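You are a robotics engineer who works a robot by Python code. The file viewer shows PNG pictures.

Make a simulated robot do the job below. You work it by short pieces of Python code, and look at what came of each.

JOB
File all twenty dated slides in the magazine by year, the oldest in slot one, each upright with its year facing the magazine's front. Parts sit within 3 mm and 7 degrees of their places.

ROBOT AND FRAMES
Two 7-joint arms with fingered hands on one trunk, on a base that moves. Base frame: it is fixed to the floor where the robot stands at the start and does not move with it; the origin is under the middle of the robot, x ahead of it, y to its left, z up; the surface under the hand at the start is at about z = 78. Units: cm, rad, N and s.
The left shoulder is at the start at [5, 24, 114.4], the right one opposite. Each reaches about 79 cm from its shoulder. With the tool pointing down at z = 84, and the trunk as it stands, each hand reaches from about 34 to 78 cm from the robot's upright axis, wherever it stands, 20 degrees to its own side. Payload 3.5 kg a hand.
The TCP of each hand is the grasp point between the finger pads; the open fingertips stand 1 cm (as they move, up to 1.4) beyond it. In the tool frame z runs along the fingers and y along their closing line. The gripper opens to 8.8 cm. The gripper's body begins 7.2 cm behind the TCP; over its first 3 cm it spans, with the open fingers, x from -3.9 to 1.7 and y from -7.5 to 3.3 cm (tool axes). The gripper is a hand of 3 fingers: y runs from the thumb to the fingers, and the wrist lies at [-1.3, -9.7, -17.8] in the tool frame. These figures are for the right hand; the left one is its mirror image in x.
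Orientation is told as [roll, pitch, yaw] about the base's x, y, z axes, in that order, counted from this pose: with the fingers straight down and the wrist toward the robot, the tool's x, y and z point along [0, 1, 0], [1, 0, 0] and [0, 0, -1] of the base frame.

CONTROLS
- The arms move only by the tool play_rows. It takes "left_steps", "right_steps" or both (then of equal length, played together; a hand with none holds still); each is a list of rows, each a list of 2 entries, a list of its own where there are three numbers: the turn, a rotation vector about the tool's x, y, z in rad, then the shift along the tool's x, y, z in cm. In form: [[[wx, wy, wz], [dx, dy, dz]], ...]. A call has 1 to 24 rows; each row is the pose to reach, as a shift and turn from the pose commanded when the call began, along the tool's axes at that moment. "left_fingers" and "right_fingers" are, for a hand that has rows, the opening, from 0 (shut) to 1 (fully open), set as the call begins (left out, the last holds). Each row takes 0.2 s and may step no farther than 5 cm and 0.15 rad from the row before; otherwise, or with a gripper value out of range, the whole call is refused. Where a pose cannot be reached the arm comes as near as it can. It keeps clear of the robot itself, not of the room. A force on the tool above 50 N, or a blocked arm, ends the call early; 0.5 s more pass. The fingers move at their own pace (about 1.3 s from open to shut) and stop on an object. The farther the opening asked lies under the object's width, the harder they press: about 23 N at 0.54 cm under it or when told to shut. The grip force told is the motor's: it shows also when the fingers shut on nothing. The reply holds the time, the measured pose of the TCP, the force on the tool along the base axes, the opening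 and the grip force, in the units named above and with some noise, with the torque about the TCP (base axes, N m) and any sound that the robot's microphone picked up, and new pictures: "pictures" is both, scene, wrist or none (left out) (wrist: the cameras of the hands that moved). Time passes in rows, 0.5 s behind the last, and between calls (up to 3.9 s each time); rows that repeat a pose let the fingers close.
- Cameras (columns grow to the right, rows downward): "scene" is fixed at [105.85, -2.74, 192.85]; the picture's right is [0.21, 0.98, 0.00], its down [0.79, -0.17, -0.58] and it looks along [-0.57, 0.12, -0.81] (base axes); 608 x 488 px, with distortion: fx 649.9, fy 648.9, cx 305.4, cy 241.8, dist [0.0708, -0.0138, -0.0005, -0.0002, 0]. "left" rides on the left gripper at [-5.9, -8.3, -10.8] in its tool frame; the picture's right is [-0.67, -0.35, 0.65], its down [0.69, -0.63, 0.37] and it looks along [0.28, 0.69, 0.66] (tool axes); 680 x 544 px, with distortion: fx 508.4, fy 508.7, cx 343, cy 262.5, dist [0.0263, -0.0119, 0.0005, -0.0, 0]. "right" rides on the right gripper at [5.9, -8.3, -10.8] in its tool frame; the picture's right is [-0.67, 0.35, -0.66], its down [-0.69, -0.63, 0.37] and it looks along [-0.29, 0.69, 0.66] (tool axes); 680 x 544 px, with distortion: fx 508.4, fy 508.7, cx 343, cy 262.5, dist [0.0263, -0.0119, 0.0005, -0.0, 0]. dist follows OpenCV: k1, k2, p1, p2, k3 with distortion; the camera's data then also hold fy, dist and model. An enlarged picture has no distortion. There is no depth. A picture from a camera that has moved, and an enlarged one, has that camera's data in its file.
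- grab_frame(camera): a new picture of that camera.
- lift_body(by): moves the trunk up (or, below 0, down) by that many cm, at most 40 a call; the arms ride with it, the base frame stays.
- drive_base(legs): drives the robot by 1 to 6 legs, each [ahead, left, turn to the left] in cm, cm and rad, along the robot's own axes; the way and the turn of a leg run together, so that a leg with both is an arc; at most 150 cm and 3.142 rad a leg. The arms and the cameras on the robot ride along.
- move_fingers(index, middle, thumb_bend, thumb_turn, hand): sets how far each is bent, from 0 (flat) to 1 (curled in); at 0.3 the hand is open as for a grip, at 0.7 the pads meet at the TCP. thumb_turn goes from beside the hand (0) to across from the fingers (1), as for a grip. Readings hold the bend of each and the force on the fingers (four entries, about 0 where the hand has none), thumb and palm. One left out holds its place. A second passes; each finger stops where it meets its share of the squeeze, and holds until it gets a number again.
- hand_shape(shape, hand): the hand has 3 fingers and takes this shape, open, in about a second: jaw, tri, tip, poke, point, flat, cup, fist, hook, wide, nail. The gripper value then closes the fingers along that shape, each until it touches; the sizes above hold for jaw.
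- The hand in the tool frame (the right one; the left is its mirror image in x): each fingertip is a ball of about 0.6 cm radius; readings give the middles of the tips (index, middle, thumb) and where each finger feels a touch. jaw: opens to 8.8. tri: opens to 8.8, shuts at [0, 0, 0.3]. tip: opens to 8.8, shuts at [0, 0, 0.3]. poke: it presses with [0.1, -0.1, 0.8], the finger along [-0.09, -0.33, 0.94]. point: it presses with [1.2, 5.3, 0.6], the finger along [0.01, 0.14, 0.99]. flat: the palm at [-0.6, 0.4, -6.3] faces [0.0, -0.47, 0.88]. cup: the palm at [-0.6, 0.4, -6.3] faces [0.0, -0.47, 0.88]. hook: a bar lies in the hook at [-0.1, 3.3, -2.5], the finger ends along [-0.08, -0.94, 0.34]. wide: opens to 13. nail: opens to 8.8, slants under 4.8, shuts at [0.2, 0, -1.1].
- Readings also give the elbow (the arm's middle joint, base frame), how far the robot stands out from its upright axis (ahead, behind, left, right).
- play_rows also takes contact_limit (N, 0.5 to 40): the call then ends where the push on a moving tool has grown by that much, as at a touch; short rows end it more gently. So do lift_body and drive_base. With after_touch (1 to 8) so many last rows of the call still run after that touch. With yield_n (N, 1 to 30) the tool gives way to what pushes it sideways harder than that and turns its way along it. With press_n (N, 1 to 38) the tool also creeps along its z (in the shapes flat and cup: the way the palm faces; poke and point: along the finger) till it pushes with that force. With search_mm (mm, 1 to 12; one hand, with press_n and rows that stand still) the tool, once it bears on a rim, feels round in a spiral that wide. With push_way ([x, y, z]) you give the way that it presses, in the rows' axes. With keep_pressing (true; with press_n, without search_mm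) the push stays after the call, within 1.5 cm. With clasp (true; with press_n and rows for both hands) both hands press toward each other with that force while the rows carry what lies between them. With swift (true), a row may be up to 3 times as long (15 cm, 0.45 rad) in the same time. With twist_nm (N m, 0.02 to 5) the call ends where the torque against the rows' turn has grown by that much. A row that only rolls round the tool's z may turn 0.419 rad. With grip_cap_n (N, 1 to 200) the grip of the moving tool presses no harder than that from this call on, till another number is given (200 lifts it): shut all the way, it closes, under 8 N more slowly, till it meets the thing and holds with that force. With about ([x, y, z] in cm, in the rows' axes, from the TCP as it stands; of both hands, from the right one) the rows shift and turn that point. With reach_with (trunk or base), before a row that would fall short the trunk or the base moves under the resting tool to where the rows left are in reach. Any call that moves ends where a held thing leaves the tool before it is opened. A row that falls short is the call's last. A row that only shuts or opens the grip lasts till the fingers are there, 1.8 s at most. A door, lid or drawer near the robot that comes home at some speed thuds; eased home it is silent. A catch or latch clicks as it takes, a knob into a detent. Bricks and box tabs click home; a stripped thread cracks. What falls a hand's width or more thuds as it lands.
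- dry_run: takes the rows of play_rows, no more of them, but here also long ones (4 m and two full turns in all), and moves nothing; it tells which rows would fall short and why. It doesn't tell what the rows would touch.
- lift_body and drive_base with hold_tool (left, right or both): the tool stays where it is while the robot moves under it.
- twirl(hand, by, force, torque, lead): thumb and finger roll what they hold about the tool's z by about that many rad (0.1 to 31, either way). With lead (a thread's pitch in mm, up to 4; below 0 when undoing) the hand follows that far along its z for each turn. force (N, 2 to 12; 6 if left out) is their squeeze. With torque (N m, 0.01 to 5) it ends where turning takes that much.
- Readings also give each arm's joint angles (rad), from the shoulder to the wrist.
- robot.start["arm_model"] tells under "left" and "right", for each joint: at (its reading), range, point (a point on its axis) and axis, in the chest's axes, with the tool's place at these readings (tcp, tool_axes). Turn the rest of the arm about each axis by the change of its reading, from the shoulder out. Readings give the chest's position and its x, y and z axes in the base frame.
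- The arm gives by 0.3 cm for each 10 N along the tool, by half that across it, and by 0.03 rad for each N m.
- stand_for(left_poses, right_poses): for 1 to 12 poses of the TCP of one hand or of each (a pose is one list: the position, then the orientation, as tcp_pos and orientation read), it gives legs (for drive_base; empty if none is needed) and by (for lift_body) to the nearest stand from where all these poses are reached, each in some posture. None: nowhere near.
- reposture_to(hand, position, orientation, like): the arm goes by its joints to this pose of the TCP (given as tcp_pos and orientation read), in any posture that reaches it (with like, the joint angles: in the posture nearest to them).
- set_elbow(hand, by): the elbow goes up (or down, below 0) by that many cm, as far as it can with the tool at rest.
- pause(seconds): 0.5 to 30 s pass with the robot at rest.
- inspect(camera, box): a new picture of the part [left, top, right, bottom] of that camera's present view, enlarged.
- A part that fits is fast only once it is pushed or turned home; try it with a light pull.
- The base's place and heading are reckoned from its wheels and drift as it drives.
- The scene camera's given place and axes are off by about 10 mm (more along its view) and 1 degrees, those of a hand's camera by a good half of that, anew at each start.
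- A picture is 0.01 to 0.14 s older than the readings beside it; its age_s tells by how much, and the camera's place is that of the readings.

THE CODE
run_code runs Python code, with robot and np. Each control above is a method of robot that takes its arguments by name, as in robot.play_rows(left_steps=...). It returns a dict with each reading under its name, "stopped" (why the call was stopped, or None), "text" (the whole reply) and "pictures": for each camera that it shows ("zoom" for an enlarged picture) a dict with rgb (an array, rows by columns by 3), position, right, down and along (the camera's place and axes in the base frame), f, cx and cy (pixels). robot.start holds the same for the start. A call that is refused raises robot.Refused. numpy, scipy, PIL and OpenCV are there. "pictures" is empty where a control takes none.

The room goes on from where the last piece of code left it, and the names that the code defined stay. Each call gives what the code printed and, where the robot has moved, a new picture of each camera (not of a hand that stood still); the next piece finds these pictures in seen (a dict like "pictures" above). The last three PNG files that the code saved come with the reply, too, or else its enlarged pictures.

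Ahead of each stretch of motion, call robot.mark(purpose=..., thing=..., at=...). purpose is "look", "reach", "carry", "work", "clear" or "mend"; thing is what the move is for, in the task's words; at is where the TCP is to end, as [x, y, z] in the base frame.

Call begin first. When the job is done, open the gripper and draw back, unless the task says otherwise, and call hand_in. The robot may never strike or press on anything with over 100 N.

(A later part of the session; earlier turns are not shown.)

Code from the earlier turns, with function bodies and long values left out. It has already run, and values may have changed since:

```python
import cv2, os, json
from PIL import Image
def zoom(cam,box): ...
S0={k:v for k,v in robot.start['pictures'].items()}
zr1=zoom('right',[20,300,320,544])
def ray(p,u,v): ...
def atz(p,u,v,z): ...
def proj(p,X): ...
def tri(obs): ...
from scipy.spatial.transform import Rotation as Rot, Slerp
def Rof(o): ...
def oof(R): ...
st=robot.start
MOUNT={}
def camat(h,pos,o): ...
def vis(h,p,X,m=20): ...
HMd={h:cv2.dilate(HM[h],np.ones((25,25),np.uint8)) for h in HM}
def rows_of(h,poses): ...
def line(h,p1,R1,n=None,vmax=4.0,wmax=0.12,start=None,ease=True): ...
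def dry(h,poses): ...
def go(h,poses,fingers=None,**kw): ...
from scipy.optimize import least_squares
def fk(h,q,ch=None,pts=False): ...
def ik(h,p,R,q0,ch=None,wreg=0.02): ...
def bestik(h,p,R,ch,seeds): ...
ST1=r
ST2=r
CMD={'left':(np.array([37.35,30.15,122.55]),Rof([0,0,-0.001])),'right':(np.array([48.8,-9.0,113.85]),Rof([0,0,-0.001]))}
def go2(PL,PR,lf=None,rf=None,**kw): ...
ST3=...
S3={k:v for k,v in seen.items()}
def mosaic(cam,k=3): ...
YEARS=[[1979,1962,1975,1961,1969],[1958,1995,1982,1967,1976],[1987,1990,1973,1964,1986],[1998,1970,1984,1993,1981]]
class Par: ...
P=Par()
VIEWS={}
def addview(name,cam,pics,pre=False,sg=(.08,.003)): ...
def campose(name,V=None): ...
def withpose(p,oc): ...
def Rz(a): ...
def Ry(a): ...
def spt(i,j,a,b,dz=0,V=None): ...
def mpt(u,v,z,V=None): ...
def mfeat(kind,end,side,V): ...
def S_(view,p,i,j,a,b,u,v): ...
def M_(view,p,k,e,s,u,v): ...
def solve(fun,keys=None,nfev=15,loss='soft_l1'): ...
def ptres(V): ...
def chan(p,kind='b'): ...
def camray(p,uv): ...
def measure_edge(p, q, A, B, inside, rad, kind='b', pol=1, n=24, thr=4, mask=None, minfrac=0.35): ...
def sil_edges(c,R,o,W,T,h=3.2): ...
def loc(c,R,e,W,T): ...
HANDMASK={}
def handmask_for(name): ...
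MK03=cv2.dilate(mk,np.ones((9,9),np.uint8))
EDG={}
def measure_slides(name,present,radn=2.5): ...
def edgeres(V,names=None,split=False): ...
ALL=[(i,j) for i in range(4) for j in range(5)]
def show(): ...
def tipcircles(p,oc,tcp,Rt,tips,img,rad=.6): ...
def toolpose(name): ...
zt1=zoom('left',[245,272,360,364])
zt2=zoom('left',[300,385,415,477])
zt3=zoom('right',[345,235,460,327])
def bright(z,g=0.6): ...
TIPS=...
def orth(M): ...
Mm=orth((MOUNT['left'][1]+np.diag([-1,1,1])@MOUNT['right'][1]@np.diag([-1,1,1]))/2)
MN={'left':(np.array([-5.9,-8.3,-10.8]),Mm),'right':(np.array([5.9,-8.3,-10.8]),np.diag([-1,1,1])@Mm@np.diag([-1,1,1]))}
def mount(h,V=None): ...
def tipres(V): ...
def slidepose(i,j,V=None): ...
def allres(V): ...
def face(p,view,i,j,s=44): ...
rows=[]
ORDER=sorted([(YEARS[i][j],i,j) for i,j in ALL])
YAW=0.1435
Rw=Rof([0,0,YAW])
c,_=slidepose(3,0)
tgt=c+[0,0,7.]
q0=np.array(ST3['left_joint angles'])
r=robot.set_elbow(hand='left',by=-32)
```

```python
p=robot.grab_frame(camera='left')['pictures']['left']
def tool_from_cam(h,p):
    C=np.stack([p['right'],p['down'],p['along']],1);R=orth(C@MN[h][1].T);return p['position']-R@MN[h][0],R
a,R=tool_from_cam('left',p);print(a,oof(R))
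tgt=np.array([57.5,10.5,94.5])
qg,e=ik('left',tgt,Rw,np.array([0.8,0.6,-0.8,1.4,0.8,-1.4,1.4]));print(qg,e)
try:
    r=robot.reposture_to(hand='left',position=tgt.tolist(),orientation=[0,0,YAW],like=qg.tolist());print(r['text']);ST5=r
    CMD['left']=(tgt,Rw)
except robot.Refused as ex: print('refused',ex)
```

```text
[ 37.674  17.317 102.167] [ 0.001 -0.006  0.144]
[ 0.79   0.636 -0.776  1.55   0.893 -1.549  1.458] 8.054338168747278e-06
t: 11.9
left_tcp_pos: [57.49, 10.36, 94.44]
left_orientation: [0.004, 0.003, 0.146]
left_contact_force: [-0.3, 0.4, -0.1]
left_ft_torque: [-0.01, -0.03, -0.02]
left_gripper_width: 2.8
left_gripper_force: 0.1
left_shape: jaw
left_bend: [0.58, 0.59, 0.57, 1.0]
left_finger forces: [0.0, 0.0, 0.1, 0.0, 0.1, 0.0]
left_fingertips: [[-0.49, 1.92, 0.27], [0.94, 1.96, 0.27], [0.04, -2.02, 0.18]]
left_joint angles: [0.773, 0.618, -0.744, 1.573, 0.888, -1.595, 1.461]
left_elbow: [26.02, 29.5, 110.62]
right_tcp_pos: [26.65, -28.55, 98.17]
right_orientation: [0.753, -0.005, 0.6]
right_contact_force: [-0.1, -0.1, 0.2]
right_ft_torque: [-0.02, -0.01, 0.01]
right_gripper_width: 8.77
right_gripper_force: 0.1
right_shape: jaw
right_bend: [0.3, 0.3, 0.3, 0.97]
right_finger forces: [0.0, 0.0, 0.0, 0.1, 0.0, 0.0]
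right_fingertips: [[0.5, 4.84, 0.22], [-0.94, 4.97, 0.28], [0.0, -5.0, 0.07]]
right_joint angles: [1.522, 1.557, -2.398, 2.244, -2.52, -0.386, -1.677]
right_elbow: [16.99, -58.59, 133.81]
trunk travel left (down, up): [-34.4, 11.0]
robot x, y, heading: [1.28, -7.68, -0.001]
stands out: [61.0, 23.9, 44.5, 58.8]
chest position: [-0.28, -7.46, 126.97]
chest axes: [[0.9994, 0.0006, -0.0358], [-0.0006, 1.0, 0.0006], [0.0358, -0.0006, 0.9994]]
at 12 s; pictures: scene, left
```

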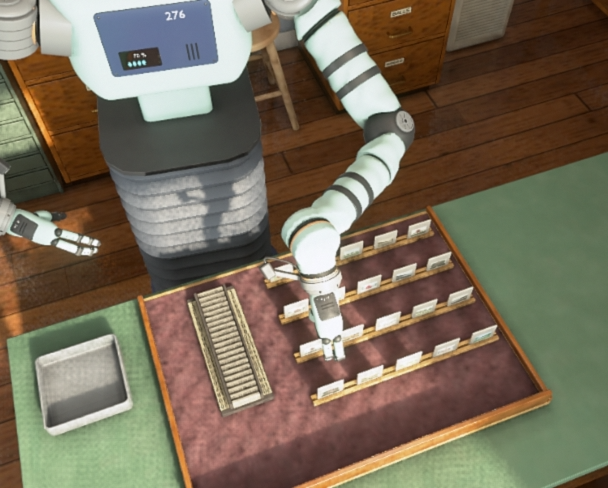

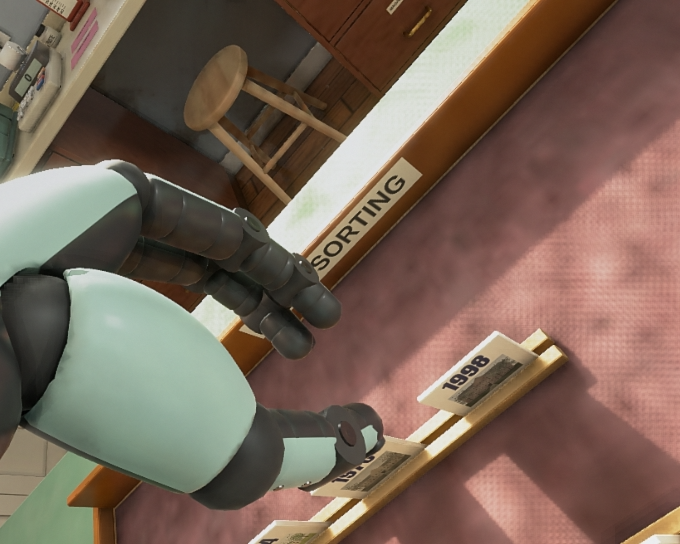

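```python
READ={'L0':st,'R0':st,'L1':ST1,'R1':ST1,'L2':ST2,'R2':ST2,'L3':ST3,'R3':ST3}
def zoom_at(cam,view_oc,X,half=70):
    base=S0[cam];uv=proj(withpose(base,view_oc),X);lo=uv.min(0)-14;hi=uv.max(0)+14
    H,W=base['rgb'].shape[:2];c=(lo+hi)/2;w=max(hi[0]-lo[0],(hi[1]-lo[1])*1.25,116);h=w*.8
    w=min(w,W);h=min(h,H);c=np.clip(c,[w/2,h/2],[W-w/2,H-h/2])
    return zoom(cam,[float(c[0]-w/2),float(c[1]-h/2),float(c[0]+w/2),float(c[1]+h/2)])
def corners(c,R,h=5): return np.array([c+R@[0,b*2.5,z] for b in (1,-1) for z in (0,-h)])
addview('L5','left',[seen['left']]);READ['L5']=ST5;HANDMASK['L5']=MK03
z=zoom_at('left',campose('L5'),corners(*slidepose(3,0),4));VIEWS['L5']['pics'].append(z)
print(measure_slides('L5',ALL,4));print([(m['ij'],np.round(m['off'],1)) for m in EDG['L5']])
s=solve(allres,nfev=8);measure_slides('L5',ALL,2);s=solve(allres,nfev=8);show()
def cmp_views():
    for n in READ:
        h=VIEWS[n]['cam'];a,R=tool_from_cam(h,VIEWS[n]['pics'][0]);b,Rb=toolpose(n)
        print(n,'cam',a,'| read-cam',np.array(READ[n][h+'_tcp_pos'])-a,Rot.from_matrix(Rof(READ[n][h+'_orientation'])@R.T).as_rotvec(),'| fit-cam',P.v['v_'+n])
cmp_views()
def draw_slide(img,q,c,R,h=4,col=(0,255,0)):
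    W,T=5,.3
    for a in (1,-1):
        uv=proj(q,[c+R@[a*T/2,b*W/2,z] for b,z in ((1,-h),(1,0),(-1,0),(-1,-h))]);cv2.polylines(img,[(uv*16).astype(np.int32)],False,col,1,cv2.LINE_AA,4)
im=z['rgb'].copy();draw_slide(im,withpose(z,campose('L5')),*slidepose(3,0));Image.fromarray(im).save('a.png')
```

```text
7
[((3, 0), array([0.3, 0.4])), ((3, 0), array([2.4, 2.3])), ((3, 0), array([-2.2, -2.2])), ((3, 1), array([2.6, 2.3])), ((3, 2), array([2. , 2.2])), ((3, 0), array([4.5, 4.5])), ((3, 0), array([12.5, 12. ]))]
m_left [ 0.524 -0.346 -0.038 -0.007  0.009  0.002] [0.036 0.047 0.116 0.002 0.002 0.002]
m_right [-0.061 -0.827  0.953 -0.    -0.005  0.004] [0.054 0.049 0.117 0.002 0.002 0.002]
m_scene [ 0.199 -0.412 -0.969  0.006 -0.009  0.004] [0.196 0.201 0.123 0.001 0.001 0.001]
odo [-0.08  -0.003  0.001] [0.086 0.113 0.002]
sdim [ 4.996  0.287 84.274] [0.006 0.005 0.096]
rack [33.41   7.007  0.145  9.02   7.815] [0.076 0.075 0.002 0.009 0.008]
mag [35.193 -7.701  0.144  1.201] [0.077 0.074 0.002 0.002]
mdim [82.4    3.2    2.739  0.399 80.251  4.852 82.113  0.173  2.593] [0.099 0.014 0.021 0.02  0.101 0.02  0.101 0.025 0.035]
v_L0 [ 0.027 -0.014  0.025  0.001 -0.    -0.001] [0.061 0.062 0.047 0.002 0.002 0.002]
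v_R0 [ 0.024  0.044  0.015 -0.    -0.001  0.001] [0.067 0.065 0.062 0.002 0.003 0.002]
v_L1 [-0.048 -0.01  -0.02  -0.001  0.001 -0.001] [0.064 0.064 0.052 0.002 0.002 0.002]
v_R1 [-0.006 -0.02  -0.005 -0.001  0.    -0.   ] [0.072 0.07  0.078 0.002 0.002 0.003]
v_L2 [-0.012 -0.031  0.     0.001  0.002  0.001] [0.061 0.06  0.049 0.002 0.002 0.002]
v_R2 [-0. -0. -0. -0. -0.  0.] [0.08  0.08  0.08  0.003 0.003 0.003]
v_L3 [ 0.006 -0.019 -0.072 -0.    -0.     0.002] [0.048 0.048 0.04  0.002 0.002 0.002]
v_R3 [-0.015  0.1    0.018  0.     0.003  0.   ] [0.067 0.065 0.058 0.002 0.002 0.002]
tipr [0.602 0.675] [0.014 0.027]
v_L5 [ 0.027 -0.047  0.001 -0.001 -0.001 -0.001] [0.053 0.056 0.051 0.003 0.003 0.002]
L0 cam [ 35.764  38.158 110.375] | read-cam [ 0.116 -0.208  0.215] [ 0.001 -0.001  0.   ] | fit-cam [ 0.027 -0.014  0.025  0.001 -0.    -0.001]
R0 cam [ 47.214  -1.238 101.945] | read-cam [ 0.076  0.078 -0.085] [0.001 0.001 0.   ] | fit-cam [ 0.024  0.044  0.015 -0.    -0.001  0.001]
L1 cam [ 35.998  38.243 122.306] | read-cam [-0.148 -0.163 -0.026] [-0.003 -0.003 -0.   ] | fit-cam [-0.048 -0.01  -0.02  -0.001  0.001 -0.001]
R1 cam [ 47.257  -1.127 113.669] | read-cam [0.103 0.087 0.001] [0.002 0.004 0.002] | fit-cam [-0.006 -0.02  -0.005 -0.001  0.    -0.   ]
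L2 cam [ 37.434  30.081 122.55 ] | read-cam [-0.054 -0.061  0.16 ] [-0.001  0.    -0.   ] | fit-cam [-0.012 -0.031  0.     0.001  0.002  0.001]
R2 cam [ 48.836  -9.208 113.811] | read-cam [-0.046  0.118  0.139] [ 0.002 -0.001  0.   ] | fit-cam [-0. -0. -0. -0. -0.  0.]
L3 cam [ 37.641  17.315 102.193] | read-cam [ 0.169 -0.115 -0.123] [-0.004  0.     0.003] | fit-cam [ 0.006 -0.019 -0.072 -0.    -0.     0.002]
R3 cam [ 26.73  -28.743  98.14 ] | read-cam [-0.08   0.233  0.04 ] [ 0.001 -0.    -0.002] | fit-cam [-0.015  0.1    0.018  0.     0.003  0.   ]
L5 cam [57.298 10.551 94.523] | read-cam [ 0.192 -0.191 -0.083] [-0.002  0.    -0.001] | fit-cam [ 0.027 -0.047  0.001 -0.001 -0.001 -0.001]
at 12 s; pictures: a.png
```

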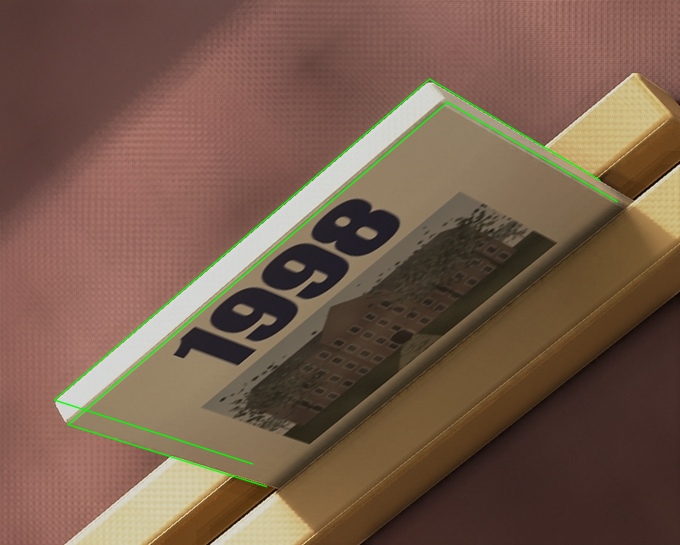

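```python
def actual(h='left'):
    p=robot.grab_frame(camera=h)['pictures'][h];return tool_from_cam(h,p)+(p,)
def sync(h='left'):
    a,R,p=actual(h);e=a-CMD[h][0];w=Rot.from_matrix(R@CMD[h][1].T).as_rotvec();CMD[h]=(a,R);return e,w,p
def bez(h,ctrl,R1,n):
    p0,Ra=CMD[h];Q=np.array([p0]+[np.array(c,float) for c in ctrl]);from math import comb
    t=np.linspace(0,1,400)[:,None];m=len(Q)-1;B=sum(comb(m,k)*t**k*(1-t)**(m-k)*Q[k] for k in range(m+1))
    L=np.r_[0,np.cumsum(np.linalg.norm(np.diff(B,axis=0),axis=1))];w=Rot.from_matrix(Ra.T@R1).as_rotvec();out=[]
    for i in range(1,n+1):
        s=i/n;s=s*s*(3-2*s);out.append((np.array([np.interp(s*L[-1],L,B[:,k]) for k in range(3)]),Ra@Rot.from_rotvec(w*s).as_matrix()))
    return out
print(sync()[:2])
YAW=0.1445;Rw=Rof([0,0,YAW])
c,_=slidepose(3,0);hov=c+[0,0,2.2]
robot.mark(purpose='reach',thing='slide 1998',at=(c+[0,0,-.27]).tolist())
r=go('left',bez('left',[hov+[0,0,4],hov],Rw,6))
def brief(r,h='left'):
    print({k.replace(h+'_',''):v for k,v in r.items() if k in ('t','stopped',h+'_tcp_pos',h+'_orientation',h+'_contact_force',h+'_gripper_width',h+'_gripper_force',h+'_finger forces',h+'_elbow',h+'_fingertips')})
    for l in r['text'].split('\n'):
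        if ':' not in l or not (l.startswith(('left_','right_','t:','trunk','robot x','stands','chest'))):print('   >',l)
brief(r);ST6=r
```

```text
(array([-0.202,  0.051,  0.023]), array([0.005, 0.003, 0.004]))
{'stopped': None, 't': 13.4, 'tcp_pos': [60.41, 10.7, 86.37], 'orientation': [0.001, 0.001, 0.139], 'contact_force': [-0.4, -0.1, -0.1], 'gripper_width': 2.8, 'gripper_force': 0.1, 'finger forces': [0.0, 0.0, 0.1, 0.0, 0.0, 0.0], 'fingertips': [[-0.49, 1.92, 0.27], [0.94, 1.96, 0.27], [0.04, -2.02, 0.18]], 'elbow': [26.65, 26.26, 108.95]}
   > left joints allow a turn about the tool's z of: [1.396, -1.222]
at 13 s; pictures: scene, left
```

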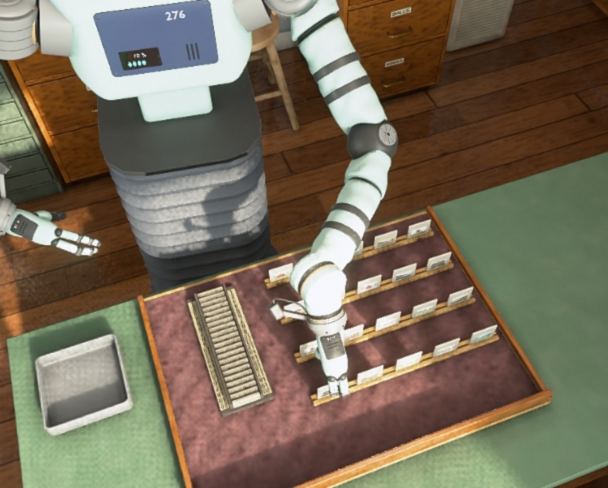

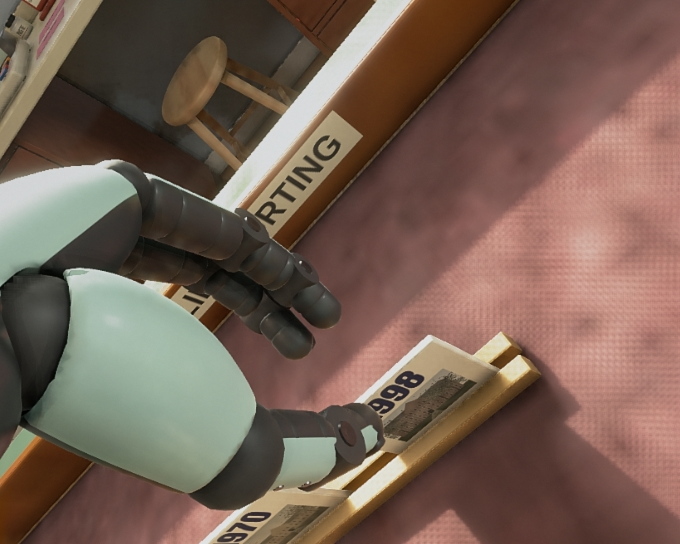

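```python
addview('L6','left',[seen['left']]);READ['L6']=ST6;HANDMASK['L6']=MK03
z=zoom_at('left',campose('L6'),corners(*slidepose(3,0),4));VIEWS['L6']['pics'].append(z)
print(measure_slides('L6',ALL,4));print([(m['ij'],np.round(m['off'],1)) for m in EDG['L6']])
pr=robot.grab_frame(camera='right')['pictures']['right'];addview('R6','right',[pr]);READ['R6']=ST6;HANDMASK['R6']=HMd['right']
c,R=slidepose(3,0)
zr=zoom_at('right',campose('R6'),np.r_[corners(c,R,4),[c+[0,0,4]]]);VIEWS['R6']['pics'].append(zr)
print(measure_slides('R6',ALL,2.5))
s=solve(allres,nfev=8);measure_slides('L6',ALL,2);s=solve(allres,nfev=8);show();cmp_views()
zsn=zoom_at('scene',campose('sc'),np.r_[corners(c,R,4),[c+[0,0,4]]])
for n,zz,v in (('a',zr,'R6'),('b',zsn,'sc')):
    im=zz['rgb'].copy();draw_slide(im,withpose(zz,campose(v)),*slidepose(3,0));tipcircles(zz,campose(v),*toolpose('L6'),ST6['left_fingertips'],im);Image.fromarray(im).save(n+'.png')
print(toolpose('L6')[0],oof(toolpose('L6')[1]),slidepose(3,0)[0])
```

```text
3
[((3, 0), array([3.7, 3.6])), ((3, 0), array([2.2, 2. ])), ((3, 0), array([8.5, 7.8]))]
67
m_left [ 0.52  -0.37  -0.05  -0.008  0.009  0.002] [0.035 0.044 0.113 0.002 0.002 0.002]
m_right [-0.051 -0.841  0.977 -0.001 -0.005  0.002] [0.048 0.041 0.112 0.002 0.002 0.002]
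m_scene [ 0.216 -0.455 -0.966  0.006 -0.01   0.003] [0.186 0.198 0.117 0.001 0.001 0.001]
odo [-0.089 -0.036  0.002] [0.08  0.109 0.002]
sdim [ 4.996  0.294 84.242] [0.006 0.004 0.092]
rack [33.383  6.967  0.146  9.022  7.818] [0.07  0.072 0.001 0.009 0.008]
mag [35.188 -7.741  0.145  1.201] [0.07  0.07  0.002 0.002]
mdim [82.372  3.2    2.739  0.399 80.223  4.853 82.084  0.173  2.594] [0.095 0.014 0.021 0.019 0.097 0.02  0.098 0.025 0.035]
v_L0 [ 0.017 -0.018  0.016  0.001  0.    -0.001] [0.06  0.062 0.046 0.002 0.002 0.002]
v_R0 [ 0.025  0.042  0.02  -0.    -0.001  0.001] [0.067 0.065 0.059 0.002 0.003 0.002]
v_L1 [-0.047 -0.011 -0.024 -0.001  0.001 -0.001] [0.063 0.064 0.052 0.002 0.002 0.002]
v_R1 [ 0.001 -0.016 -0.001 -0.     0.    -0.   ] [0.071 0.069 0.078 0.002 0.002 0.003]
v_L2 [-0.023 -0.037 -0.001  0.001  0.002  0.002] [0.06  0.059 0.049 0.002 0.002 0.002]
v_R2 [-0.  0.  0.  0. -0.  0.] [0.08  0.08  0.08  0.003 0.003 0.003]
v_L3 [-0.022 -0.037 -0.097  0.    -0.001  0.002] [0.042 0.043 0.038 0.002 0.002 0.002]
v_R3 [-0.002  0.033  0.008  0.001  0.002  0.001] [0.051 0.051 0.049 0.002 0.002 0.002]
tipr [0.602 0.679] [0.014 0.026]
v_L5 [ 0.008 -0.043 -0.017 -0.001 -0.001 -0.001] [0.05  0.049 0.051 0.003 0.003 0.002]
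v_L6 [ 0.08  -0.014  0.042  0.    -0.     0.   ] [0.053 0.05  0.068 0.003 0.003 0.003]
v_R6 [-0.035  0.102  0.017 -0.002  0.     0.   ] [0.051 0.052 0.051 0.002 0.002 0.002]
L0 cam [ 35.764  38.158 110.375] | read-cam [ 0.116 -0.208  0.215] [ 0.001 -0.001  0.   ] | fit-cam [ 0.017 -0.018  0.016  0.001  0.    -0.001]
R0 cam [ 47.214  -1.238 101.945] | read-cam [ 0.076  0.078 -0.085] [0.001 0.001 0.   ] | fit-cam [ 0.025  0.042  0.02  -0.    -0.001  0.001]
L1 cam [ 35.998  38.243 122.306] | read-cam [-0.148 -0.163 -0.026] [-0.003 -0.003 -0.   ] | fit-cam [-0.047 -0.011 -0.024 -0.001  0.001 -0.001]
R1 cam [ 47.257  -1.127 113.669] | read-cam [0.103 0.087 0.001] [0.002 0.004 0.002] | fit-cam [ 0.001 -0.016 -0.001 -0.     0.    -0.   ]
L2 cam [ 37.434  30.081 122.55 ] | read-cam [-0.054 -0.061  0.16 ] [-0.001  0.    -0.   ] | fit-cam [-0.023 -0.037 -0.001  0.001  0.002  0.002]
R2 cam [ 48.836  -9.208 113.811] | read-cam [-0.046  0.118  0.139] [ 0.002 -0.001  0.   ] | fit-cam [-0.  0.  0.  0. -0.  0.]
L3 cam [ 37.641  17.315 102.193] | read-cam [ 0.169 -0.115 -0.123] [-0.004  0.     0.003] | fit-cam [-0.022 -0.037 -0.097  0.    -0.001  0.002]
R3 cam [ 26.73  -28.743  98.14 ] | read-cam [-0.08   0.233  0.04 ] [ 0.001 -0.    -0.002] | fit-cam [-0.002  0.033  0.008  0.001  0.002  0.001]
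L5 cam [57.298 10.551 94.523] | read-cam [ 0.192 -0.191 -0.083] [-0.002  0.    -0.001] | fit-cam [ 0.008 -0.043 -0.017 -0.001 -0.001 -0.001]
L6 cam [60.268 10.867 86.363] | read-cam [ 0.142 -0.167  0.007] [-0.001  0.001 -0.001] | fit-cam [ 0.08  -0.014  0.042  0.    -0.     0.   ]
R6 cam [ 26.75  -28.783  98.13 ] | read-cam [-0.08   0.233  0.03 ] [-0.     0.001 -0.001] | fit-cam [-0.035  0.102  0.017 -0.002  0.     0.   ]
[60.348 10.853 86.404] [ 0.002 -0.     0.14 ] [60.16  10.907 84.242]
at 13 s; pictures: a.png, b.png
```

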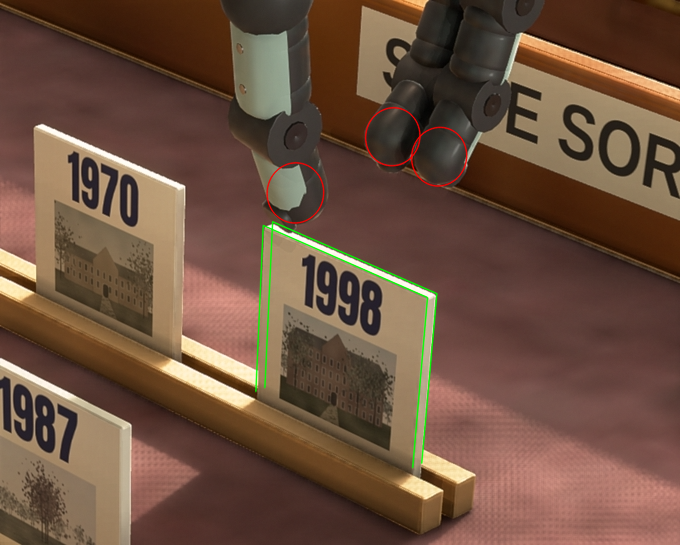

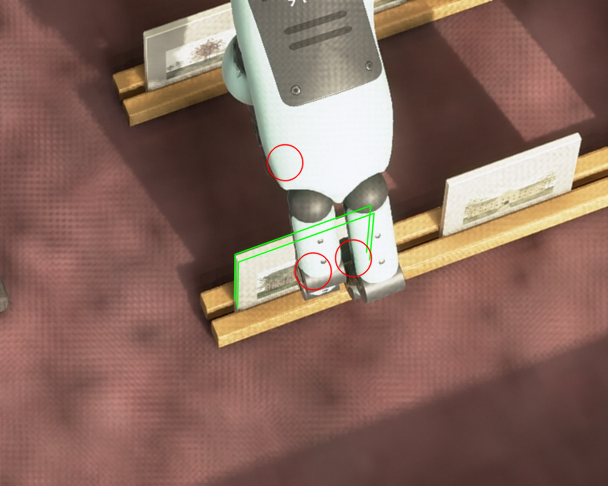

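```python
YAW=0.1455;Rw=Rof([0,0,YAW])
CMD['left']=toolpose('L6')
c,_=slidepose(3,0);g=c+[0,0,-.27]
r=go('left',line('left',g,Rw,n=3));brief(r)
robot.mark(purpose='reach',thing='slide 1998',at=g.tolist())
r=go('left',[CMD['left']]*2,fingers=0.0,grip_cap_n=10);brief(r);ST7=r
print(r['text'])
```

```text
{'stopped': None, 't': 14.5, 'tcp_pos': [60.39, 10.8, 84.02], 'orientation': [-0.005, 0.003, 0.149], 'contact_force': [0.3, -0.2, -1.0], 'gripper_width': 2.8, 'gripper_force': 0.1, 'finger forces': [0.1, 0.0, 0.0, 0.0, 0.2, 0.1], 'fingertips': [[-0.49, 1.92, 0.27], [0.94, 1.96, 0.27], [0.04, -2.02, 0.18]], 'elbow': [26.62, 25.43, 108.0]}
   > left joints allow a turn about the tool's z of: [1.222, -1.047]
{'stopped': None, 't': 16.7, 'tcp_pos': [60.4, 10.79, 84.04], 'orientation': [-0.007, 0.001, 0.149], 'contact_force': [0.8, -0.2, 0.3], 'gripper_width': 0.24, 'gripper_force': 10.3, 'finger forces': [4.1, 4.1, 0.0, 0.0, 7.7, 0.0], 'fingertips': [[-0.47, 0.29, 0.24], [1.01, 0.34, 0.31], [-0.01, -0.78, 0.22]], 'elbow': [26.62, 25.43, 108.0]}
   > left joints allow a turn about the tool's z of: [1.222, -1.047]
t: 16.7
left_tcp_pos: [60.4, 10.79, 84.04]
left_orientation: [-0.007, 0.001, 0.149]
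left_contact_force: [0.8, -0.2, 0.3]
left_mean force: [0.07, 0.03, 0.09]
left_ft_torque: [0.01, -0.04, -0.05]
left_gripper_width: 0.24
left_gripper_force: 10.3
left_shape: jaw
left_bend: [0.71, 0.71, 0.67, 1.0]
left_finger forces: [4.1, 4.1, 0.0, 0.0, 7.7, 0.0]
left_fingertips: [[-0.47, 0.29, 0.24], [1.01, 0.34, 0.31], [-0.01, -0.78, 0.22]]
left_touch: [[-0.44, -0.14, 0.29], [0.98, -0.08, 0.33], [0.01, -0.38, 0.12]]
left_joint angles: [0.768, 0.476, -0.834, 1.15, 0.656, -1.159, 1.293]
left_elbow: [26.62, 25.43, 108.0]
right_tcp_pos: [26.67, -28.55, 98.16]
right_orientation: [0.753, -0.005, 0.6]
right_contact_force: [-0.7, 0.5, 0.1]
right_mean force: [0.01, 0.06, -0.03]
right_ft_torque: [0.03, 0.0, 0.02]
right_gripper_width: 8.77
right_gripper_force: 0.0
right_shape: jaw
right_bend: [0.3, 0.3, 0.3, 0.97]
right_finger forces: [0.0, 0.0, 0.0, 0.0, 0.0, 0.0]
right_fingertips: [[0.5, 4.84, 0.22], [-0.94, 4.97, 0.28], [0.0, -5.0, 0.07]]
right_joint angles: [1.522, 1.557, -2.398, 2.244, -2.52, -0.386, -1.677]
right_elbow: [16.99, -58.59, 133.81]
left joints allow a turn about the tool's z of: [1.222, -1.047]
trunk travel left (down, up): [-34.4, 11.0]
robot x, y, heading: [1.28, -7.68, -0.001]
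stands out: [62.6, 23.9, 40.6, 58.8]
chest position: [-0.26, -7.47, 126.97]
chest axes: [[0.9994, 0.0007, -0.036], [-0.0006, 1.0, 0.0008], [0.036, -0.0007, 0.9994]]
at 17 s; pictures: scene, left
```

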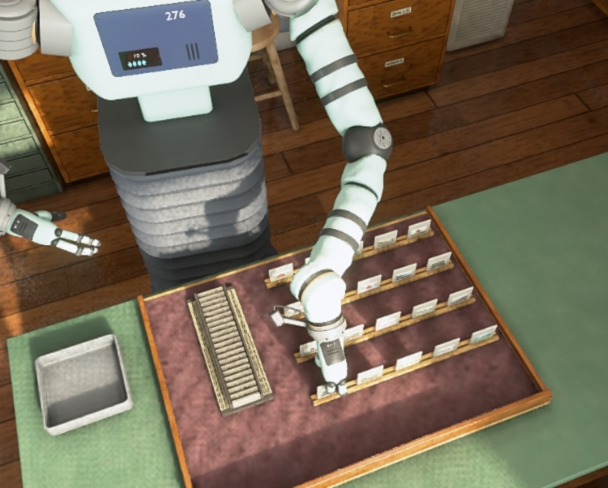

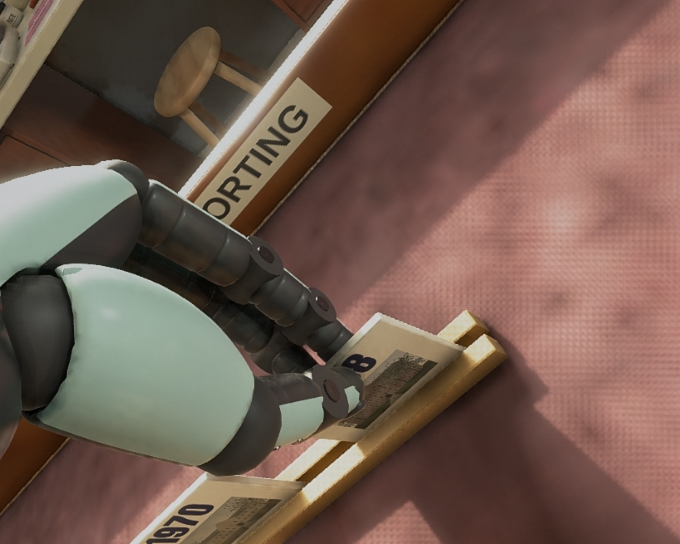

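```python
a,R,p=actual();print(a,oof(R))
addview('L7','left',[p]);READ['L7']=ST7
c,R=slidepose(3,0)
zr=zoom_at('right',campose('R6'),np.r_[corners(c,R,4),[c+[0,0,3]]])
im=bright(zr,.7);draw_slide(im,withpose(zr,campose('R6')),*slidepose(3,0));Image.fromarray(im).save('a.png')
z=zoom_at('left',campose('L7'),corners(c,R,4))
im=bright(z,.7);draw_slide(im,withpose(z,campose('L7')),*slidepose(3,0));tipcircles(z,campose('L7'),*toolpose('L7'),ST7['left_fingertips'],im);Image.fromarray(im).save('b.png')
```

```text
[60.248 10.899 84.049] [-0.004  0.002  0.148]
at 17 s; pictures: a.png, b.png
```

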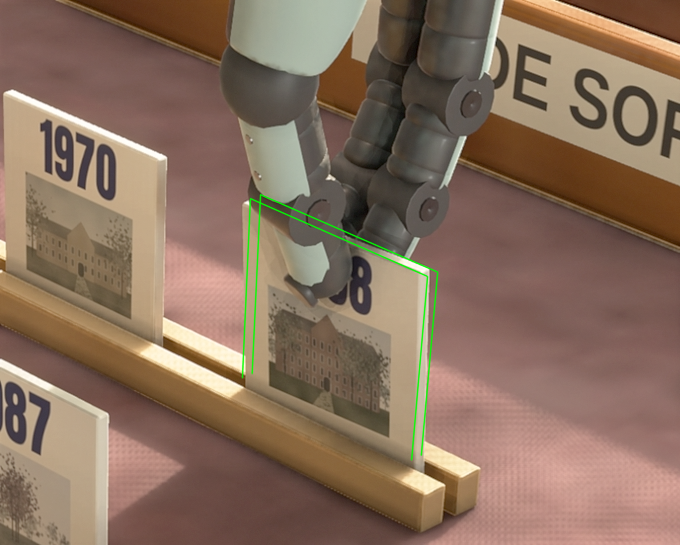

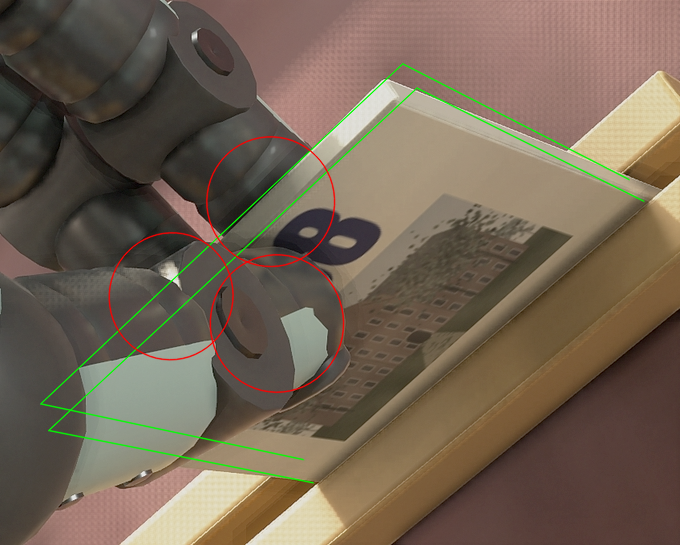

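```python
def path(h,pts,R1,rads,vmax=4.2,a0=0.5,a1=0.4,acc=1.0):
    # polyline with rounded corners; step grows by about acc cm per row from a0 and shrinks to a1
    p0,Ra=CMD[h];Q=[np.array(p0,float)]+[np.array(p,float) for p in pts];D=[Q[0]]
    for k in range(1,len(Q)-1):
        u=Q[k-1]-Q[k];v=Q[k+1]-Q[k];ra,rb=rads[k-1];A=Q[k]+u/np.linalg.norm(u)*min(ra,np.linalg.norm(u)*(1 if k==1 else .5));B=Q[k]+v/np.linalg.norm(v)*min(rb,np.linalg.norm(v)*(1 if k==len(Q)-2 else .5))
        for t in np.linspace(0,1,30):D.append((1-t)**2*A+2*t*(1-t)*Q[k]+t*t*B)
    D.append(Q[-1]);D=np.array(D);L=np.r_[0,np.cumsum(np.linalg.norm(np.diff(D,axis=0),axis=1))]
    s=np.linspace(0,L[-1],600);v=np.minimum(vmax,np.minimum(np.sqrt(a0**2+2*acc*s),np.sqrt(a1**2+2*acc*.8*(L[-1]-s))))
    T=np.r_[0,np.cumsum(np.diff(s)/(0.5*(v[1:]+v[:-1])))];n=int(np.ceil(T[-1]));w=Rot.from_matrix(Ra.T@R1).as_rotvec();out=[]
    for i in range(1,n+1):
        si=np.interp(T[-1]*i/n,T,s);f=np.clip((si-2)/max(L[-1]-4,1e-6),0,1) if L[-1]>6 else si/L[-1]
        out.append((np.array([np.interp(si,L,D[:,k]) for k in range(3)]),Ra@Rot.from_rotvec(w*f).as_matrix()))
    return out
def slot(k,z): return mpt((k-1)*P.v['mag'][3],0,z)
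sync();a=CMD['left'][0]
hov=slot(20,88.6)+Rz(YAW)@[0.2,0,0]
Pp=path('left',[a+[0,0,5.2],np.r_[hov[:2],89.3],hov],Rw,[(3,3),(3,.7)]);print(len(Pp),dry('left',Pp))
robot.mark(purpose='carry',thing='slide 1998 to slot 20',at=slot(20,85).tolist())
r=go('left',Pp);brief(r);ST8=r;print(r.get('left_touch'))
```

```text
9 every row is in reach
left fingertips at the last pose, as now bent (base frame): [[58.3, -4.9, 88.3], [58.1, -3.4, 88.3], [57.1, -4.6, 88.4]]
{'stopped': None, 't': 19.1, 'tcp_pos': [57.98, -4.31, 88.55], 'orientation': [-0.007, -0.004, 0.143], 'contact_force': [-0.4, -0.5, -0.6], 'gripper_width': 0.28, 'gripper_force': 10.0, 'finger forces': [4.5, 3.0, 0.0, 0.1, 7.7, 0.1], 'fingertips': [[-0.53, 0.38, 0.3], [0.94, 0.31, 0.36], [0.03, -0.79, 0.06]], 'elbow': [28.31, 16.62, 108.64]}
   > left joints allow a turn about the tool's z of: [1.571, -0.873]
[[-0.51, 0.0, 0.23], [0.91, -0.1, 0.22], [0.01, -0.21, 0.19]]
at 19 s; pictures: scene, left
```

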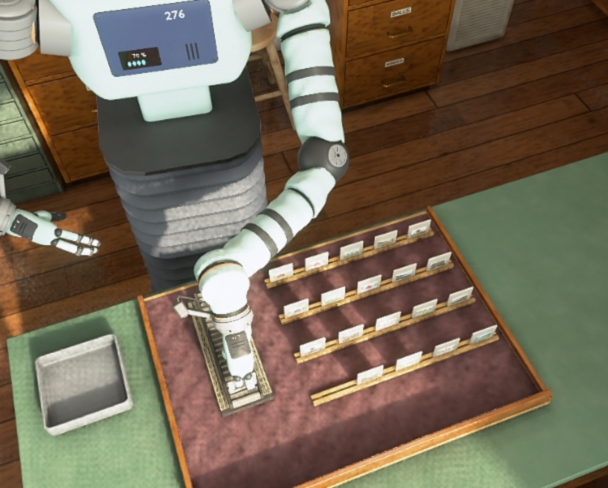

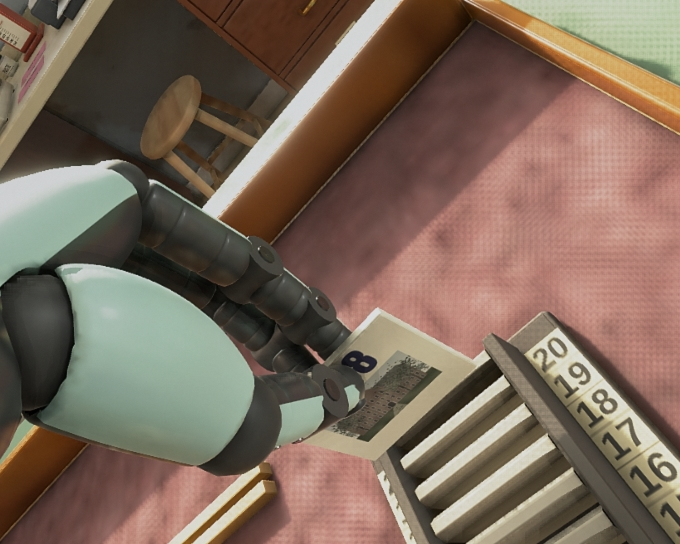

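```python
addview('L8','left',[seen['left']]);READ['L8']=ST8
a,R=toolpose('L8');print(a,oof(R))
c=a+[0,0,.25];Rs=Rz(YAW)
pr=robot.grab_frame(camera='right')['pictures']['right'];addview('R8','right',[pr]);READ['R8']=ST8;HANDMASK['R8']=HMd['right']
P.v['v_R8']=P.v['v_R6'].copy()
zr8=zoom_at('right',campose('R8'),np.r_[corners(c,Rs,7),[c+[0,0,2]]])
im=bright(zr8,.7);draw_slide(im,withpose(zr8,campose('R8')),c,Rs,5);Image.fromarray(im).save('a.png')
zl8=zoom('left',[290,295,560,511])
im=bright(zl8,.7);draw_slide(im,withpose(zl8,campose('L8')),c,Rs,5);Image.fromarray(im).save('b.png')
zs8=zoom_at('scene',campose('sc'),np.r_[corners(c,Rs,7),[c+[0,0,2]]])
im=zs8['rgb'].copy();draw_slide(im,withpose(zs8,campose('sc')),c,Rs,5);Image.fromarray(im).save('c.png')
```

```text
[57.812 -4.375 88.499] [-0.004 -0.004  0.142]
at 19 s; pictures: a.png, b.png, c.png
```

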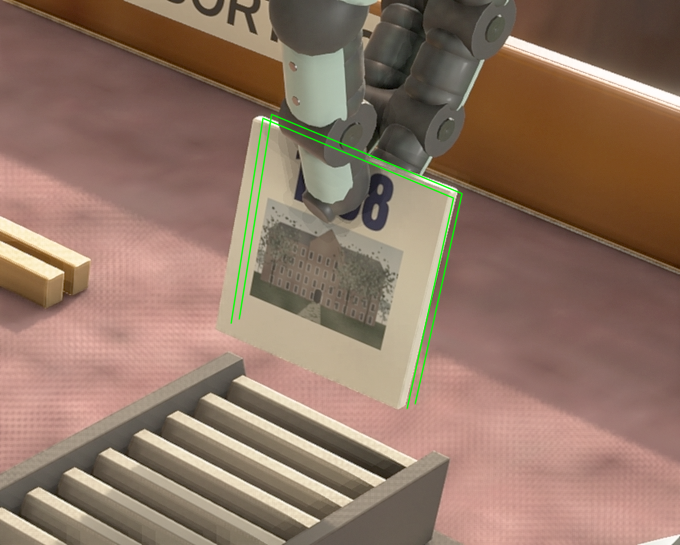

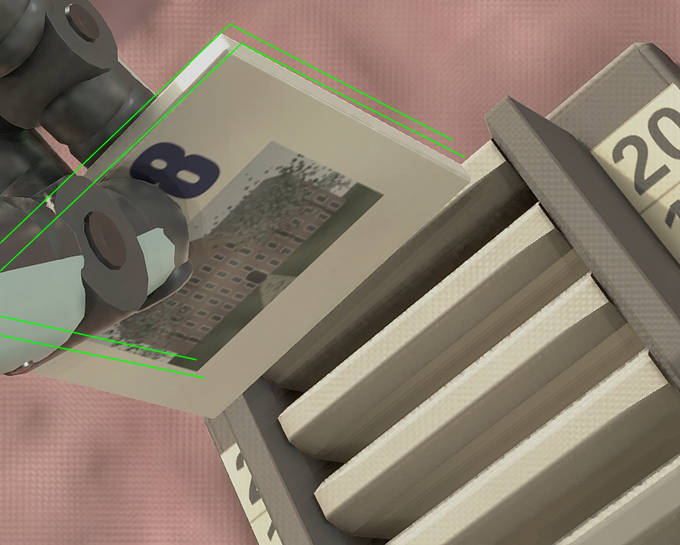

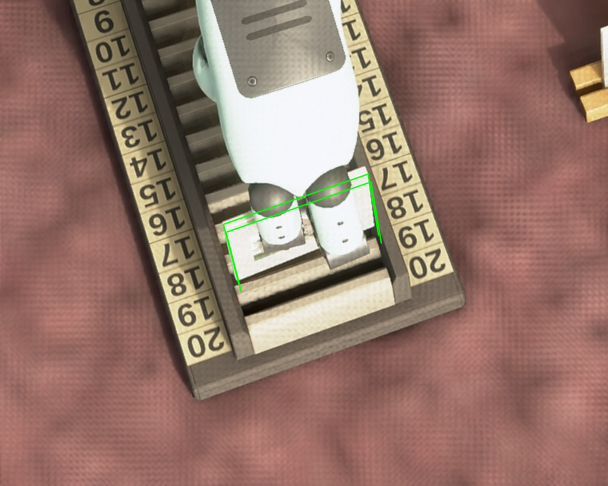

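```python
P.add('mlab',[3.25,0.0],[.1,.1])  # label inner edge; label end offset
def magedges(o,urange=(-.5,19.5)):
    # list of (fn, inside point, name)
    m=P.v['mag'];l=Rz(-m[2])@(o-[m[0],m[1],0]);E=[]
    segs=[(a,min(a+4,19.3)) for a in np.arange(-.3,19,4)]
    for a,b in segs:
        if b<urange[0] or a>urange[1]:continue
        for s in (1,-1):
            def mk(vf,zi,a=a,b=b,s=s): return lambda V:(mpt(a*V['mag'][3],s*vf(V),V['mdim'][zi],V),mpt(b*V['mag'][3],s*vf(V),V['mdim'][zi],V))
            d=P.v['mdim'];um=(a+b)/2*m[3]
            # is the label on this side hidden by the wall?
            vhid=d[1]+(d[0]-d[4])*max(0,(d[1]-s*l[1]))/(l[2]-d[0])
            if vhid<d[5]-.3: E.append((mk(lambda V:V['mdim'][5],4),mpt(um,s*4.2,d[4]),f'labo{s}'))
            if s*l[1]>d[1]+.8:
                E.append((mk(lambda V:V['mlab'][0],4),mpt(um,s*4.2,d[4]),f'labi{s}'))
                E.append((mk(lambda V:V['mdim'][1],0),mpt(um,s*2.9,d[0]),f'wo{s}'))
            elif s*l[1]<d[1]-.8 and (vhid<d[5]-.3 or vhid>5.8):
                E.append((mk(lambda V:V['mdim'][1],0),mpt(um,s*4.2,d[0]),f'wos{s}'))
    for k in range(21):
        if not urange[0]<=k-.5<=urange[1]:continue
        for e in (1,-1):
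            def fn(V,k=k,e=e):
                u=(k-.5)*V['mag'][3]+e*V['mdim'][7];return mpt(u,-1.7,V['mdim'][6],V),mpt(u,2.2,V['mdim'][6],V)
            if k in (0,20) and e==(1 if k==20 else -1) and e*(l[0]-(k-.5)*m[3])>0:continue
            far=e*(l[0]-(k-.5)*m[3])<0
            E.append((fn,mpt((k-.5)*m[3],0,P.v['mdim'][6]),'divfar' if far else 'divnear'))
    return E
def occl(boxes,hm=None):
    def f(q,X):
        bad=hm(q,X) if hm else np.zeros(len(X),bool)
        o=q['position']
        for c,R in boxes:
            a=R.T@(o-c);b=(X-c)@R;
            for x0 in (-.15,.15):
                t=(x0-a[0])/(b[:,0]-a[0]+1e-9);Y=a+(b-a)*t[:,None]
                bad|=(t>0)&(t<1)&(np.abs(Y[:,1])<2.7)&(Y[:,2]<.2)&(Y[:,2]>-5.2)
        return bad
    return f
def measure_mag(name,radn=2,boxes=(),urange=(-.5,19.5),keep=True,pics=None):
    oc=campose(name);out=[]
    for p in (pics or VIEWS[name]['pics']):
        q=withpose(p,oc)
        for fn,ins,nm in magedges(oc[0],urange):
            A,B=fn(P.v);pxcm=p['f']/np.linalg.norm((A+B)/2-oc[0]);rad=radn*(p['f']/508.4 if p['f']>700 else 1)
            if nm[:3]=='div':
                if pxcm<14:continue
                rad=min(rad,.2*pxcm)
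            m=measure_edge(p,q,A,B,ins,rad,mask=occl(boxes,handmask_for(name)),thr=3,minfrac=.5)
            if m: m.update(fn=fn,nm=nm,pic=p,sig=(0.2 if p['f']>700 else 0.3)/508*(1.5 if nm=='divnear' else 1));out.append(m)
    EDG[name]=[m for m in EDG.get(name,[]) if keep and 'ij' in m]+out;return len(out)
mk=np.zeros((544,680),np.uint8);cv2.fillPoly(mk,[np.array([(0,175),(110,155),(150,172),(270,238),(332,300),(352,332),(335,355),(358,372),(367,395),(360,412),(325,435),(285,452),(235,478),(195,470),(0,440)])],1)
MKC=cv2.dilate(mk,np.ones((7,7),np.uint8));HANDMASK['L8']=MKC;HANDMASK['L7']=MKC
del VIEWS['L7'],P.v['v_L7'],READ['L7']
zl8b=zoom('left',[400,300,680,544]);VIEWS['L8']['pics']+= [zl8b]
VIEWS['R0']['pics'].append(zr1);VIEWS['R8']['pics'].append(zr8)
held=[(a+Rz(YAW)@[-.15,0,.25],Rz(YAW)@Ry(.06))]
for n in ('sc','R0','R1','R2','R3','R6'):print(n,measure_mag(n))
print(measure_mag('L8',3,held),measure_mag('R8',2,held),measure_slides('R8',[]) if 0 else '')
s=solve(allres,nfev=6)
for n in ('sc','R0','R1','R2','R3','R6'):measure_mag(n,1.5)
measure_mag('L8',2,held),measure_mag('R8',1.5,held)
s=solve(allres,nfev=6);show()
R_=edgeres(P.v,split=True)
for n in ('sc','R0','R3','L8','R8'):
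    r=R_[n].reshape(-1,2);d={}
    for m,x in zip(EDG[n],r):
        if 'nm' in m:d.setdefault(m['nm'],[]).append(x.mean())
    print(n,{k:(len(v),round(float(np.median(v)),1),round(float(np.std(v)),1)) for k,v in d.items()})
def draw_mag(img,q,col=(0,255,255)):
    for fn,ins,nm in magedges(q['position']):
        A,B=fn(P.v)
        if min((A-q['position'])@q['along'],(B-q['position'])@q['along'])<3:continue
        uv=proj(q,[A,B]);cv2.polylines(img,[(uv*16).astype(np.int32)],False,col,1,cv2.LINE_AA,4)
im=zl8b['rgb'].copy();draw_mag(im,withpose(zl8b,campose('L8')));Image.fromarray(im).save('a.png')
im=zr8['rgb'].copy();draw_mag(im,withpose(zr8,campose('R8')));Image.fromarray(im).save('b.png')
```

```text
sc 46
R0 63
R1 13
R2 3
R3 45
R6 4
23 17 
m_left [ 0.542 -0.37   0.012 -0.009  0.008  0.002] [0.033 0.041 0.096 0.002 0.002 0.001]
m_right [-0.031 -0.816  1.033  0.    -0.006  0.003] [0.042 0.036 0.092 0.002 0.002 0.002]
m_scene [ 0.263 -0.504 -0.927  0.005 -0.01   0.003] [0.167 0.18  0.107 0.001 0.001 0.001]
odo [-0.187  0.031  0.001] [0.068 0.098 0.002]
sdim [ 4.997  0.295 84.178] [0.006 0.004 0.077]
rack [33.405  7.018  0.147  9.022  7.821] [0.062 0.062 0.001 0.008 0.007]
mag [35.196 -7.72   0.146  1.201] [0.058 0.058 0.001 0.001]
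mdim [82.403  3.199  2.763  0.377 80.212  4.888 82.093  0.209  2.566] [0.078 0.005 0.021 0.015 0.079 0.006 0.078 0.002 0.031]
v_L0 [ 0.05  -0.019  0.009 -0.     0.001 -0.001] [0.059 0.059 0.045 0.002 0.002 0.002]
v_R0 [-0.012  0.054  0.027  0.001 -0.003  0.001] [0.061 0.059 0.043 0.002 0.002 0.002]
v_L1 [-0.026 -0.017 -0.034 -0.002  0.001 -0.   ] [0.063 0.063 0.051 0.002 0.002 0.002]
v_R1 [-0.02  -0.016  0.066 -0.001 -0.001  0.001] [0.068 0.063 0.056 0.002 0.002 0.002]
v_L2 [-0.036 -0.022  0.003  0.     0.003  0.002] [0.059 0.058 0.048 0.002 0.002 0.001]
v_R2 [ 0.004 -0.027  0.005 -0.001 -0.    -0.001] [0.08  0.07  0.08  0.002 0.003 0.002]
v_L3 [-0.035 -0.013 -0.105 -0.001 -0.     0.002] [0.04  0.039 0.035 0.001 0.002 0.001]
v_R3 [ 0.021  0.04  -0.017 -0.     0.003  0.002] [0.046 0.046 0.043 0.002 0.002 0.001]
tipr [0.601 0.682] [0.014 0.026]
v_L5 [-0.006 -0.023 -0.029 -0.001 -0.001 -0.001] [0.048 0.045 0.049 0.003 0.003 0.002]
v_L6 [ 0.059  0.013  0.041  0.    -0.     0.   ] [0.051 0.045 0.068 0.003 0.003 0.003]
v_R6 [-0.012  0.089 -0.028 -0.003  0.001  0.001] [0.047 0.047 0.046 0.002 0.002 0.001]
v_L8 [ 0.014 -0.107  0.01   0.004 -0.002 -0.   ] [0.04  0.041 0.04  0.002 0.003 0.002]
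v_R8 [ 0.003  0.052  0.014  0.002  0.002 -0.001] [0.066 0.065 0.068 0.002 0.002 0.002]
mlab [3.269 0.   ] [0.005 0.1  ]
sc {'labo1': (5, 0.1, 0.1), 'wos1': (5, -0.0, 0.2), 'labo-1': (5, 0.1, 0.1), 'labi-1': (5, 1.0, 0.3), 'wo-1': (5, -0.8, 0.2), 'divfar': (21, 0.1, 0.3)}
R0 {'labo1': (6, -0.3, 1.1), 'labi1': (6, 0.7, 0.6), 'wo1': (6, -0.7, 0.5), 'labo-1': (4, -0.5, 0.4), 'wos-1': (4, 1.0, 1.1), 'divfar': (20, 0.4, 1.4), 'divnear': (19, -0.6, 1.1)}
R3 {'labo-1': (1, -0.7, 0.0), 'labi-1': (1, -0.4, 0.0), 'wo-1': (2, -0.3, 0.3), 'divfar': (21, -0.2, 0.3), 'divnear': (20, 0.7, 0.1)}
L8 {'labo1': (1, -0.8, 0.0), 'labo-1': (2, 0.0, 0.3), 'labi-1': (3, 0.9, 0.5), 'wo-1': (3, -0.8, 0.3), 'divfar': (8, 0.2, 2.4), 'divnear': (7, 0.2, 0.5)}
R8 {'labo-1': (1, 0.5, 0.0), 'labi-1': (1, -0.1, 0.0), 'wo-1': (3, -0.2, 0.5), 'divfar': (6, -0.4, 0.3), 'divnear': (6, 0.6, 0.1)}
at 19 s; pictures: a.png, b.png
```

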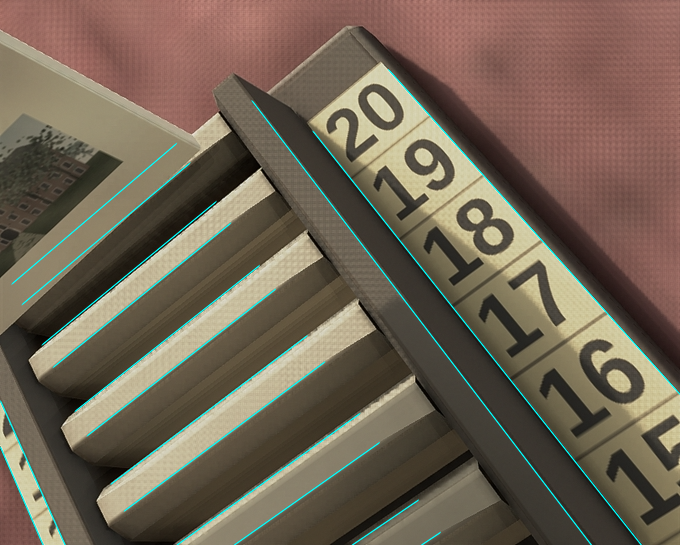

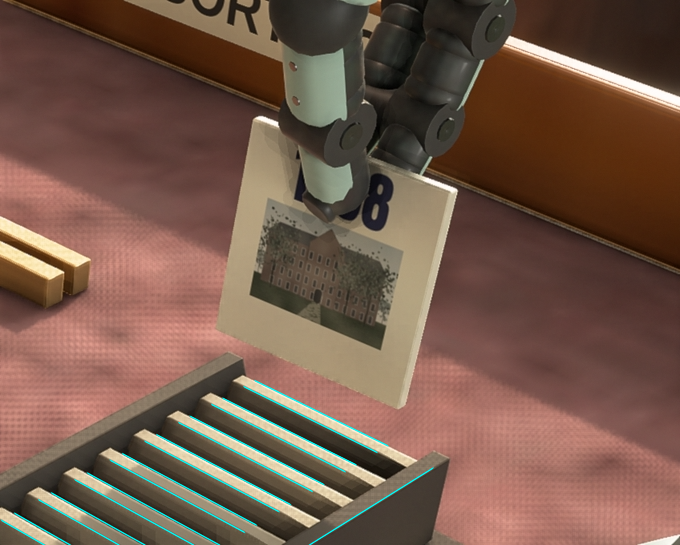

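```python
def Rx(a): c,s=np.cos(a),np.sin(a);return np.array([[1,0,0],[0,c,-s],[0,s,c]])
def spose(x): return np.array(x[:3]),Rz(x[5])@Ry(x[4])@Rx(x[3])
qr=withpose(zr8,campose('R8'));ql=withpose(zl8,campose('L8'))
def f(x):
    c,R=spose(x);H,pw,pt,pb=x[6:]
    F=lambda b,z:c+R@[-.15,b,z]
    r=proj(qr,[F(2.48,-.02),F(-2.48,-.02),F(-2.48,-H+.02),F(2.48,-H+.02),F(pw,-pt),F(-pw,-pt),F(-pw,-pb),F(pw,-pb)])-[(252,121),(449,194),(399,408),(217,329),(268,198),(404,250),(381,350),(250,296)]
    l=proj(ql,[F(-2.48,-.02),F(-2.48,-H+.02),F(2.48,-H+.02),F(-pw,-pt),F(-pw,-pb),F(pw,-pb)])-[(233,52),(465,186),(214,418),(277,141),(384,194),(196,373)]
    return np.r_[r.ravel(),l.ravel()]
a,Rt=toolpose('L8')
s=least_squares(f,np.r_[a+[-.15,0,.25],0,.06,YAW,5,1.75,1.6,4]);print(s.x,s.fun.round(1));XS=s.x
print('tcp',a,oof(Rt),'slide top in tool',Rt.T@(XS[:3]-a))
```

```text
[57.596 -4.436 88.882  0.001  0.061  0.193  4.942  1.769  1.547  3.828] [ 0.2 -0.8 -0.4  1.4 -2.5 -0.  -2.6 -1.9 -1.8  0.  -1.   3.1 -1.1  0.9 -2.1 -2.  -0.7  0.4  5.4 -5.7 -1.4  0.3 -2.8 -0.5  0.8  0.1 -0.1 -1.3]
tcp [57.826 -4.482 88.509] [-0.    -0.006  0.141] slide top in tool [ 0.078 -0.219 -0.374]
at 19 s; pictures: none, as the robot has not moved
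```

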